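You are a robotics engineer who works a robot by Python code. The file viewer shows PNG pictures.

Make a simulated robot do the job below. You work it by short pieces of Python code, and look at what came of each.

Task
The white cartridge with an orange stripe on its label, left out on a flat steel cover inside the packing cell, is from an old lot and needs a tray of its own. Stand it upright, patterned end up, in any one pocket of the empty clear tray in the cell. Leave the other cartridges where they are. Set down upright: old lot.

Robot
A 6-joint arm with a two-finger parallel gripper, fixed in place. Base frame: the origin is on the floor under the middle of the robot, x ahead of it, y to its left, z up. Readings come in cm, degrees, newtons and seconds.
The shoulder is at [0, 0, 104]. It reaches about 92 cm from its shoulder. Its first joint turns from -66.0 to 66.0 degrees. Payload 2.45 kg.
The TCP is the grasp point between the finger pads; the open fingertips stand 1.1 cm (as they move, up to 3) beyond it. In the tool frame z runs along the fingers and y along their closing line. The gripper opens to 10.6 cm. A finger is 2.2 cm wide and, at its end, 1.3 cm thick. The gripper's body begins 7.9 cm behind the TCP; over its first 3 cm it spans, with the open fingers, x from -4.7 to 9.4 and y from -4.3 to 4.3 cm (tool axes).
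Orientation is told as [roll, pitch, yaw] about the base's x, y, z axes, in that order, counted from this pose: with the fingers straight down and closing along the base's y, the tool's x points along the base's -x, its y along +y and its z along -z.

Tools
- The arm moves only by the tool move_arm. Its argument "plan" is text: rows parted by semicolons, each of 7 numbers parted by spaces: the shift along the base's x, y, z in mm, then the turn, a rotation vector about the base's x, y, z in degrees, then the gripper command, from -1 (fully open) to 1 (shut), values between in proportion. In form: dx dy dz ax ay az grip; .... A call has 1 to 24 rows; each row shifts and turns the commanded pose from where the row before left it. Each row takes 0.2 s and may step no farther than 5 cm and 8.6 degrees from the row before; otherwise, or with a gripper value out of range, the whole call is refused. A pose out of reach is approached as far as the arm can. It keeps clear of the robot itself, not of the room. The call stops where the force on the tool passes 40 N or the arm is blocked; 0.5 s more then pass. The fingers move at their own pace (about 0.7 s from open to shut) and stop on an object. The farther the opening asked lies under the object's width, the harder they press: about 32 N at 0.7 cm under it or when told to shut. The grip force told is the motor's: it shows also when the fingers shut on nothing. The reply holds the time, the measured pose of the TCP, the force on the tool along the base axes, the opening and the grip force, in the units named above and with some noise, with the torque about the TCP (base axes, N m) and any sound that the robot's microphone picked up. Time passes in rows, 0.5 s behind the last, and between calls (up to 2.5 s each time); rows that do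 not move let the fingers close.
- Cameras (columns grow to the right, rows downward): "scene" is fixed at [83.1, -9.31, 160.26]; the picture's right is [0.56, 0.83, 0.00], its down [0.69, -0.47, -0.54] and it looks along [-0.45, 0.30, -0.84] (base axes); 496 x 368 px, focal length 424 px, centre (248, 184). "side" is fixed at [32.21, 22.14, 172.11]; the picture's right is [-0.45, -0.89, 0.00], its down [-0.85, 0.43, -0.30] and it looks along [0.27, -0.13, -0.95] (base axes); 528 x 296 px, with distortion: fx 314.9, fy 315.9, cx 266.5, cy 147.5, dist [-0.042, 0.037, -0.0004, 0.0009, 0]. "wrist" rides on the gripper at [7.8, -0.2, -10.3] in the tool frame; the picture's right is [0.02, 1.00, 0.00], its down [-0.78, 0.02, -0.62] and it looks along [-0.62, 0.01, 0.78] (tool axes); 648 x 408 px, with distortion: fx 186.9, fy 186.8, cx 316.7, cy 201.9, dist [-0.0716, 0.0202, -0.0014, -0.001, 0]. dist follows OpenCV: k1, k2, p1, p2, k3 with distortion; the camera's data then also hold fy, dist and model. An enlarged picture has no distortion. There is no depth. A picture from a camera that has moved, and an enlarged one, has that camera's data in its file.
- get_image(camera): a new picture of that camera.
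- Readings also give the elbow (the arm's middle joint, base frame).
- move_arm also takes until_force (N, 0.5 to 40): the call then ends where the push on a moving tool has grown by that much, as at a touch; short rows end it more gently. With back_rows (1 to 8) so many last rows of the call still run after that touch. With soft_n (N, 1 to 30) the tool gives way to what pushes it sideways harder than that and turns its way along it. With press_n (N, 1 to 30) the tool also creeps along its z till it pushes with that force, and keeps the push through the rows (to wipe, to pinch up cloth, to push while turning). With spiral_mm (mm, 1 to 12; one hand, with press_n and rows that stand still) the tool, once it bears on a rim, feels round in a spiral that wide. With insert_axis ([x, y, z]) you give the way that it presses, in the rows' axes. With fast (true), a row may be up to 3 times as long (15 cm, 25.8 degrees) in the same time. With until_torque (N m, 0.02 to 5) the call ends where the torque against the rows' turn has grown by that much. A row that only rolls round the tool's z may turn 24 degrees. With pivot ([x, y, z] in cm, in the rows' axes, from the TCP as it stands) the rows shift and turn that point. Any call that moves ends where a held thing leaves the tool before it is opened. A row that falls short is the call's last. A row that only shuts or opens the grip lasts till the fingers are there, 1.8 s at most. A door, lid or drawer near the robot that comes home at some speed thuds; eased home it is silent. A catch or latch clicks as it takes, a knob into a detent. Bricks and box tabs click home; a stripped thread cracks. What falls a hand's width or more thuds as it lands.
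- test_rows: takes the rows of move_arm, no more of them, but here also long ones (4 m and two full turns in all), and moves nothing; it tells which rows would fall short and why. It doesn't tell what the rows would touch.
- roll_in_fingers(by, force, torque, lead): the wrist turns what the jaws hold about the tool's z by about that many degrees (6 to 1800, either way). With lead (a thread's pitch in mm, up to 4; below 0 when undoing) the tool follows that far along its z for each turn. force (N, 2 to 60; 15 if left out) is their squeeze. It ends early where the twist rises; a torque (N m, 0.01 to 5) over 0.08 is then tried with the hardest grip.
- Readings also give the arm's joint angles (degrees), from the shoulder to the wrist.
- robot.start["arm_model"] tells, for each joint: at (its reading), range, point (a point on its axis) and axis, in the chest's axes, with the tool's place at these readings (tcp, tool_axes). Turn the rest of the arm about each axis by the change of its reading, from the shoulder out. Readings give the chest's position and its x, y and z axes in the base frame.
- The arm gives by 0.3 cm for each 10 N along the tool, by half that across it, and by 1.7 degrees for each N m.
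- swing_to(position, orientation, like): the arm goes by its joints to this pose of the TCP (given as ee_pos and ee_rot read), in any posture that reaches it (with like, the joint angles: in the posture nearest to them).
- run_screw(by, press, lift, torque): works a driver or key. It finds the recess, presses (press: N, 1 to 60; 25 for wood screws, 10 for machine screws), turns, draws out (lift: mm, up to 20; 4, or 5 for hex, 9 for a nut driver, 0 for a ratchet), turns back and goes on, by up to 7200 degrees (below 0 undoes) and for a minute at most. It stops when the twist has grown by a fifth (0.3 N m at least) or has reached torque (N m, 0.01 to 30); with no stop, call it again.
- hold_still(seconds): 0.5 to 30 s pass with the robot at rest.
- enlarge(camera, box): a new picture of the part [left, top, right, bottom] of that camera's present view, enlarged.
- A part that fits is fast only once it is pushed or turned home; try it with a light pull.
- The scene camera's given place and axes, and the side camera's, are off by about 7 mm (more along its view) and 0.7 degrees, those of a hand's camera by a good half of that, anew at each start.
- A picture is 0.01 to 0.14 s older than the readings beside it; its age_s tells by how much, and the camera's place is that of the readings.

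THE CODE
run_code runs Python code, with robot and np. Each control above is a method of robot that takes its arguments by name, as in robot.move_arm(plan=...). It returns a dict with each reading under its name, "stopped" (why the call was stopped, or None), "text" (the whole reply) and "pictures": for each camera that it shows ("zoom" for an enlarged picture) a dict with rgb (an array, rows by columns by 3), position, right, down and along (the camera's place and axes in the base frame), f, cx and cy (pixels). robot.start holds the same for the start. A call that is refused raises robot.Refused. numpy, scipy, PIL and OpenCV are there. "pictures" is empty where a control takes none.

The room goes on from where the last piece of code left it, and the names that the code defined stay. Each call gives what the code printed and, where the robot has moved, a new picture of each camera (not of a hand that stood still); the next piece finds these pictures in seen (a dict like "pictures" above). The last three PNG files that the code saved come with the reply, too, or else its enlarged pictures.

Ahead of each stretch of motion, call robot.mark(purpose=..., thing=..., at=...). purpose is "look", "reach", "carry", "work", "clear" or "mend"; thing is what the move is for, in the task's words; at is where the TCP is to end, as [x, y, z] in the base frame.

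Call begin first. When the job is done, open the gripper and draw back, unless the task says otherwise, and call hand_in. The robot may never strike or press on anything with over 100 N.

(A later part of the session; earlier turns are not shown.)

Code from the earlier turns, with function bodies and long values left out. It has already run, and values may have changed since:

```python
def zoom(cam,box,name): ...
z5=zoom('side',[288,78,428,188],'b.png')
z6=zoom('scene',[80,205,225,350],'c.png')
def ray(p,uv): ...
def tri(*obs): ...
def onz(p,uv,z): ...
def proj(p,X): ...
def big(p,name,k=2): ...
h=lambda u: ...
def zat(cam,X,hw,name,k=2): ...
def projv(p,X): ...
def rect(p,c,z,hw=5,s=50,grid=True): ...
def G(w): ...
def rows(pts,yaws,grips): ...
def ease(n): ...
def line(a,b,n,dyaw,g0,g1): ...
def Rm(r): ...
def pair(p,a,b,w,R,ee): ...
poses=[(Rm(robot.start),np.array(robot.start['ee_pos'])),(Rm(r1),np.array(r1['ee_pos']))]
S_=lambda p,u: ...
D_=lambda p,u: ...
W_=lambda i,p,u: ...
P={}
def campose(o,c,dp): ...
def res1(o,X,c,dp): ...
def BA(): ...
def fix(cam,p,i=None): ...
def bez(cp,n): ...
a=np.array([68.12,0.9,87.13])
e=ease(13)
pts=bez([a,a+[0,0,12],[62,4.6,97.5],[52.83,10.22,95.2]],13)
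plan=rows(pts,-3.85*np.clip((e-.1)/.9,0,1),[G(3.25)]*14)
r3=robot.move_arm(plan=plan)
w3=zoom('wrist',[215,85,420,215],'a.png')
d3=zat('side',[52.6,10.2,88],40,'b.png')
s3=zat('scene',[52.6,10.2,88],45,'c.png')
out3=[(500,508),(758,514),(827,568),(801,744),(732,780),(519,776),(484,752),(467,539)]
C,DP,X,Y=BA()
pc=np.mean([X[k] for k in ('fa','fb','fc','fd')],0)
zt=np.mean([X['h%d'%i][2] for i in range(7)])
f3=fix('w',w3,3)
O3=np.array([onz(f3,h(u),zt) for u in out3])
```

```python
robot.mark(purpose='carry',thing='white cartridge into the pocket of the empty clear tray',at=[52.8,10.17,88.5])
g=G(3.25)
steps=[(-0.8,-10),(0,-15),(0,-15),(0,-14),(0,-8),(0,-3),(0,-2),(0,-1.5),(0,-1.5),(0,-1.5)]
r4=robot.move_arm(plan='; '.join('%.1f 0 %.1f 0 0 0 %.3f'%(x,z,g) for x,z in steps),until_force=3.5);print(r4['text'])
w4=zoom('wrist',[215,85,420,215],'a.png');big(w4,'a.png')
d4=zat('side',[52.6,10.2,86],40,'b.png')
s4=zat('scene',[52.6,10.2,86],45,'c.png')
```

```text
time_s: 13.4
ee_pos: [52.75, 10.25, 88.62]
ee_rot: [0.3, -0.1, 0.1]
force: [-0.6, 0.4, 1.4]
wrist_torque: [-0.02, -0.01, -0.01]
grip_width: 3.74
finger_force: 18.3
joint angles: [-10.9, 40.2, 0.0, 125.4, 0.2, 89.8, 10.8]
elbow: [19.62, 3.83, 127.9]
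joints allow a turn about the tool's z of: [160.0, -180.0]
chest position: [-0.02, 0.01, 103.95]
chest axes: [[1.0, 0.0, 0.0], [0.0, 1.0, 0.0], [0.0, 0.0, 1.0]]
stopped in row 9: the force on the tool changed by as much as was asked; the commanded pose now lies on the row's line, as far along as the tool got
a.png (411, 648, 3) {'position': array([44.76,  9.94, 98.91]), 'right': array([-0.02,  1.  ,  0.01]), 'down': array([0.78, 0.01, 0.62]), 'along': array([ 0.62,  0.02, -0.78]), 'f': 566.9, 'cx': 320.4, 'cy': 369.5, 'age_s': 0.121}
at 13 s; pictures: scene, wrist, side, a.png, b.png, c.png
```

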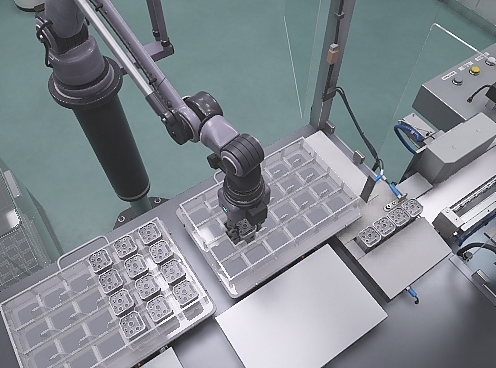

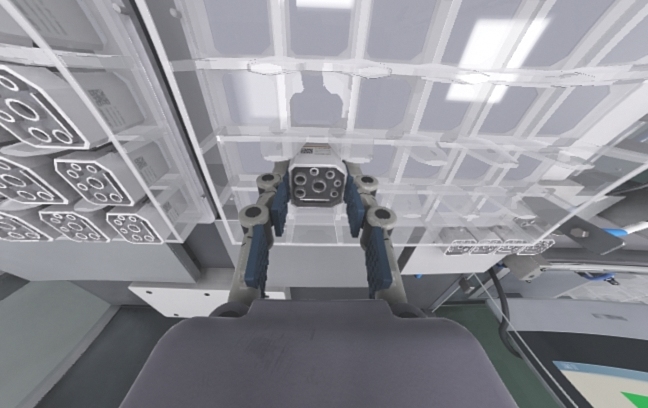

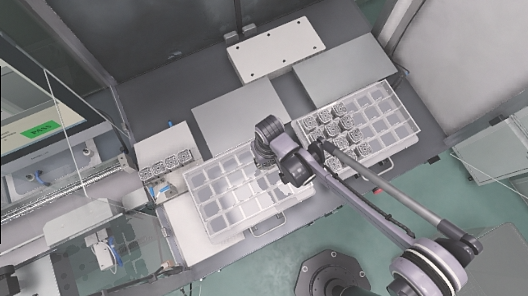

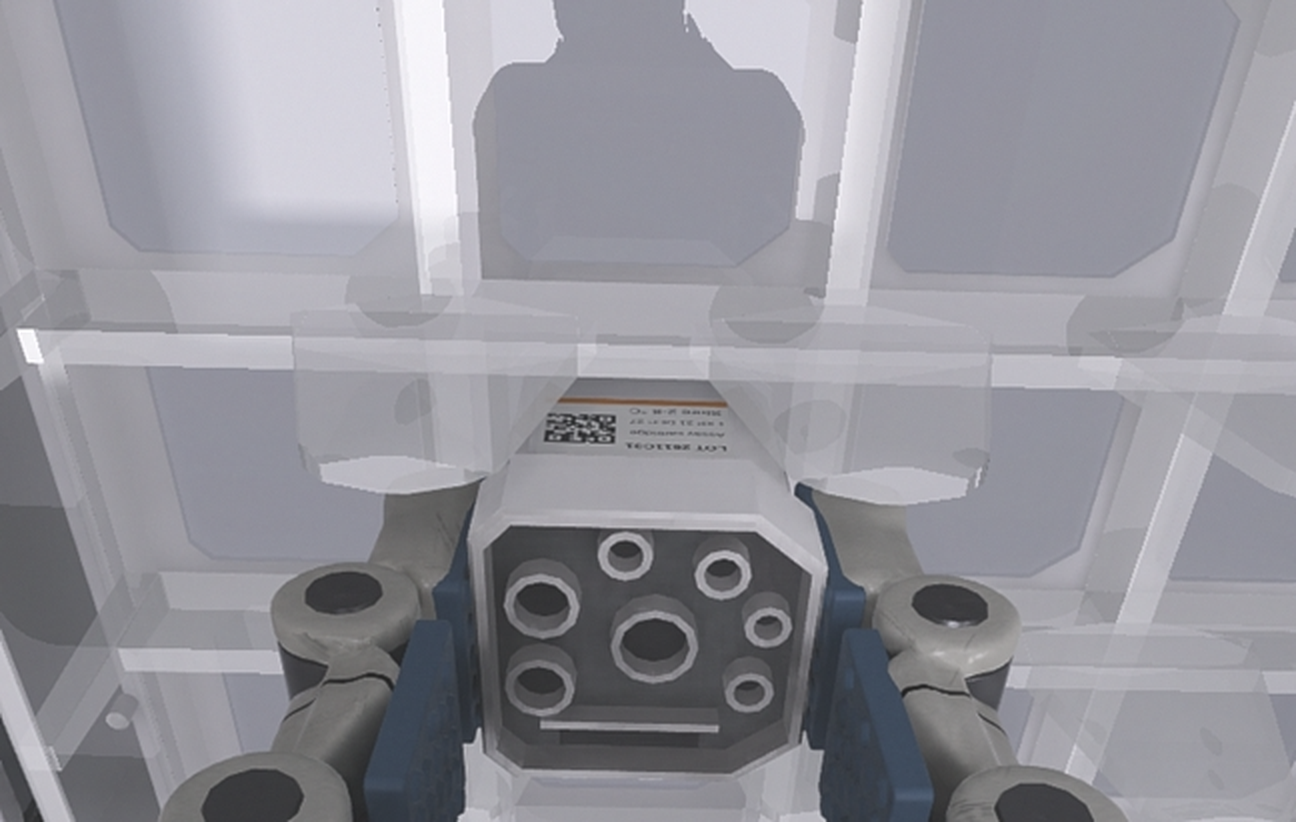

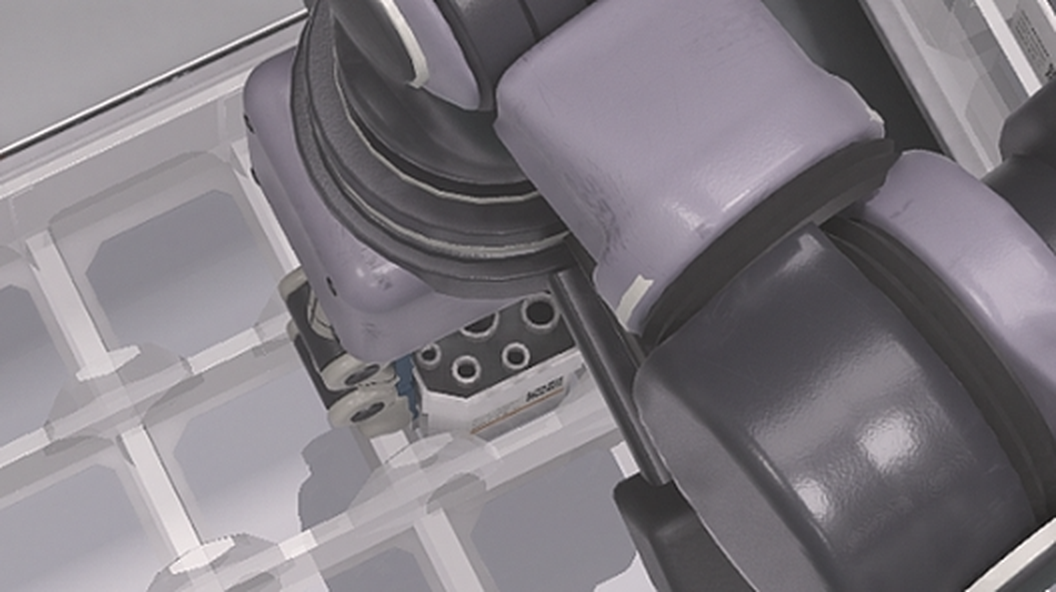

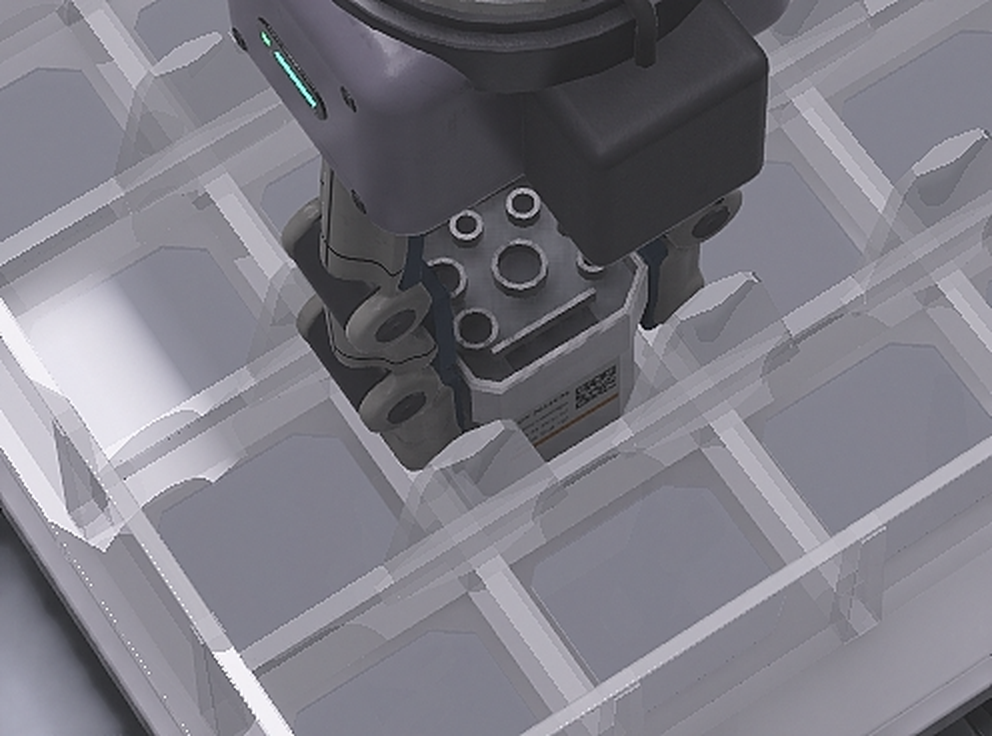

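```python
a=np.array(r4['ee_pos']);end=np.array([43,10.2,106])
robot.mark(purpose='clear',thing='white cartridge in the clear tray',at=list(end))
pts=bez([a,a+[0,0,11],a+[0,0,14],end],11)
gr=[G(6)+(-1-G(6))*np.clip((p[2]-93)/7,0,1) for p in pts]
plan='0 0 0 0 0 0 %.3f; '%G(6)+rows(pts,np.zeros(12),gr)
r5=robot.move_arm(plan=plan);print(r5['text'])
w5=zoom('wrist',[255,140,380,220],'a.png');big(w5,'a.png')
d5=zat('side',[52.6,10.2,86],40,'b.png')
s5=zat('scene',[52.6,10.2,86],45,'c.png')
```

```text
time_s: 16.4
ee_pos: [43.05, 10.26, 105.99]
ee_rot: [0.3, -0.1, 0.1]
force: [0.0, -0.3, 1.2]
wrist_torque: [-0.01, 0.01, 0.03]
grip_width: 10.56
finger_force: 0.1
joint angles: [-13.2, 11.2, 0.0, 102.2, 0.1, 89.8, 13.1]
elbow: [5.72, 1.28, 134.75]
joints allow a turn about the tool's z of: [150.0, -180.0]
chest position: [-0.02, 0.01, 103.95]
chest axes: [[1.0, 0.0, 0.0], [0.0, 1.0, 0.0], [0.0, 0.0, 1.0]]
a.png (411, 648, 3) {'position': array([ 35.14,   9.92, 116.18]), 'right': array([-0.02,  1.  ,  0.  ]), 'down': array([0.78, 0.02, 0.62]), 'along': array([ 0.62,  0.02, -0.78]), 'f': 946.2, 'cx': 319.2, 'cy': 317.6, 'age_s': 0.109}
at 16 s; pictures: scene, wrist, side, a.png, b.png, c.png
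```

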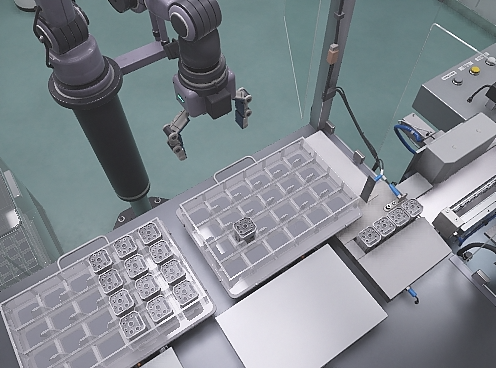

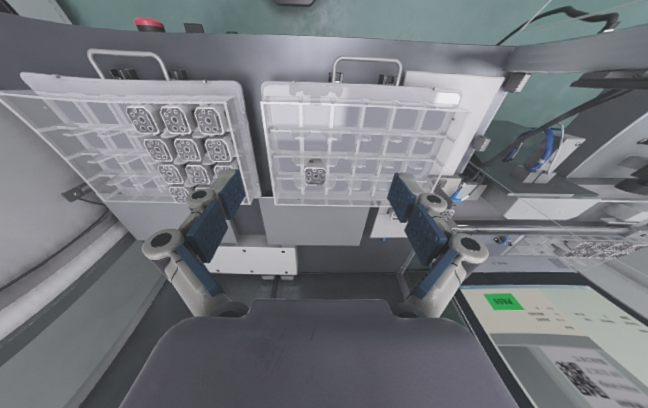

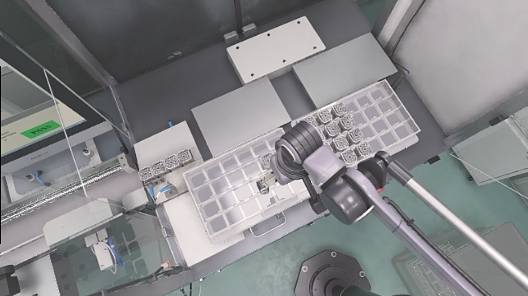

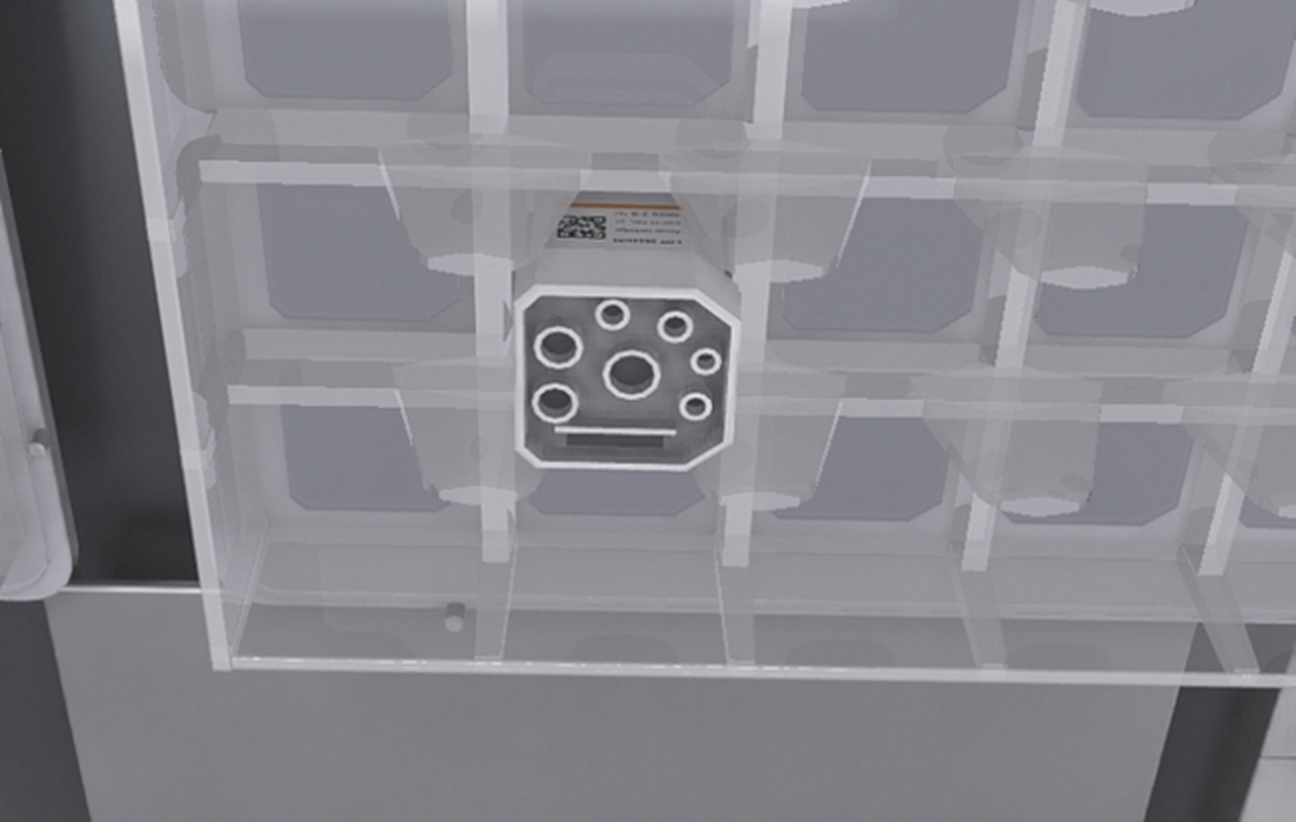

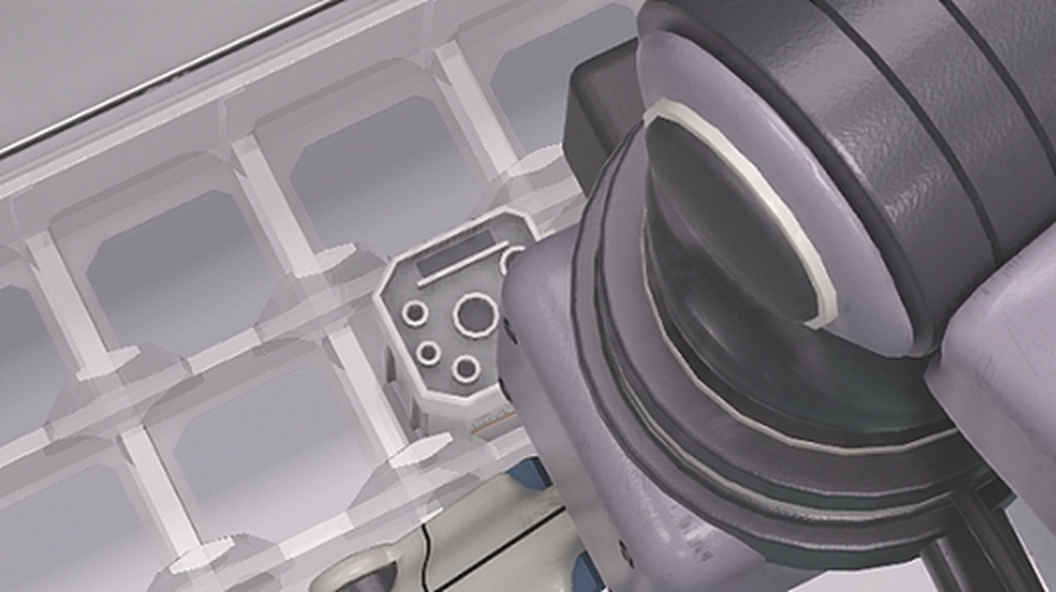

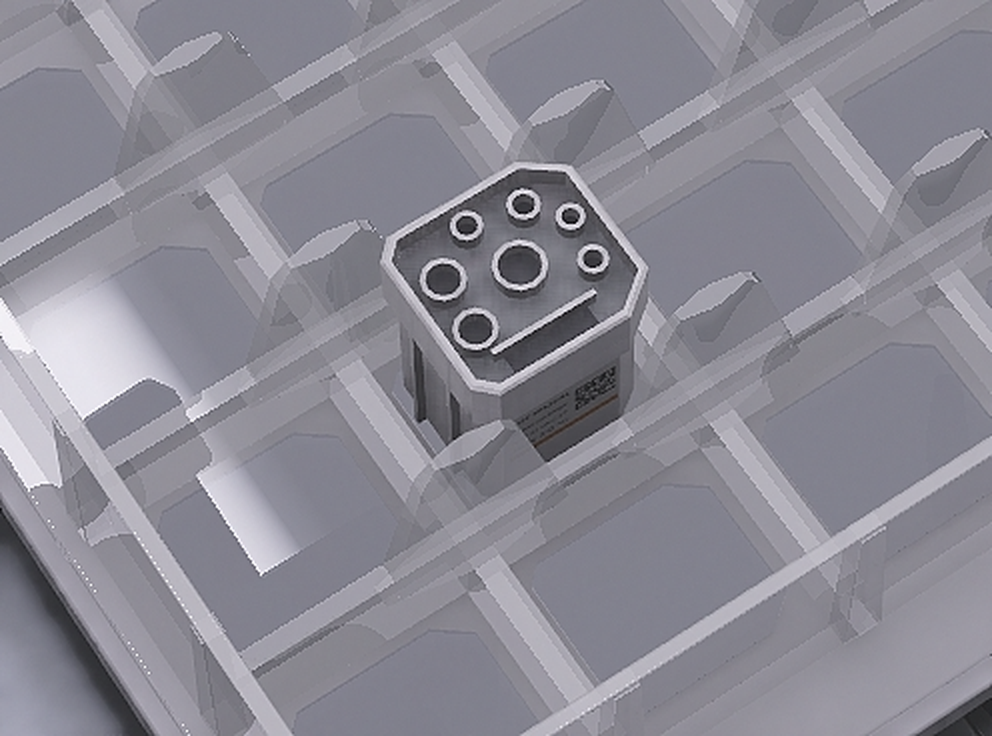

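```python
for a_,b_ in [((520,266),(476,315)),((593,258),(414,313)),((570,215),(428,353)),((523,204),(465,369)),((494,352),(507,243))]:
    print(tri((fix('s',s5),h(a_)),(fix('d',d5),h(b_))))
```

```text
(array([52.44, 10.32, 88.01]), [0.0, 0.0])
(array([53.04, 11.46, 88.05]), [0.02, 0.02])
(array([52.13, 11.59, 88.07]), [0.02, 0.02])
(array([51.48, 11.04, 88.04]), [0.02, 0.02])
(array([53.56,  9.04, 88.01]), [0.0, 0.0])
at 16 s; pictures: none, as the robot has not moved
```

Request:
hand_in()

```text
Handed in.
```

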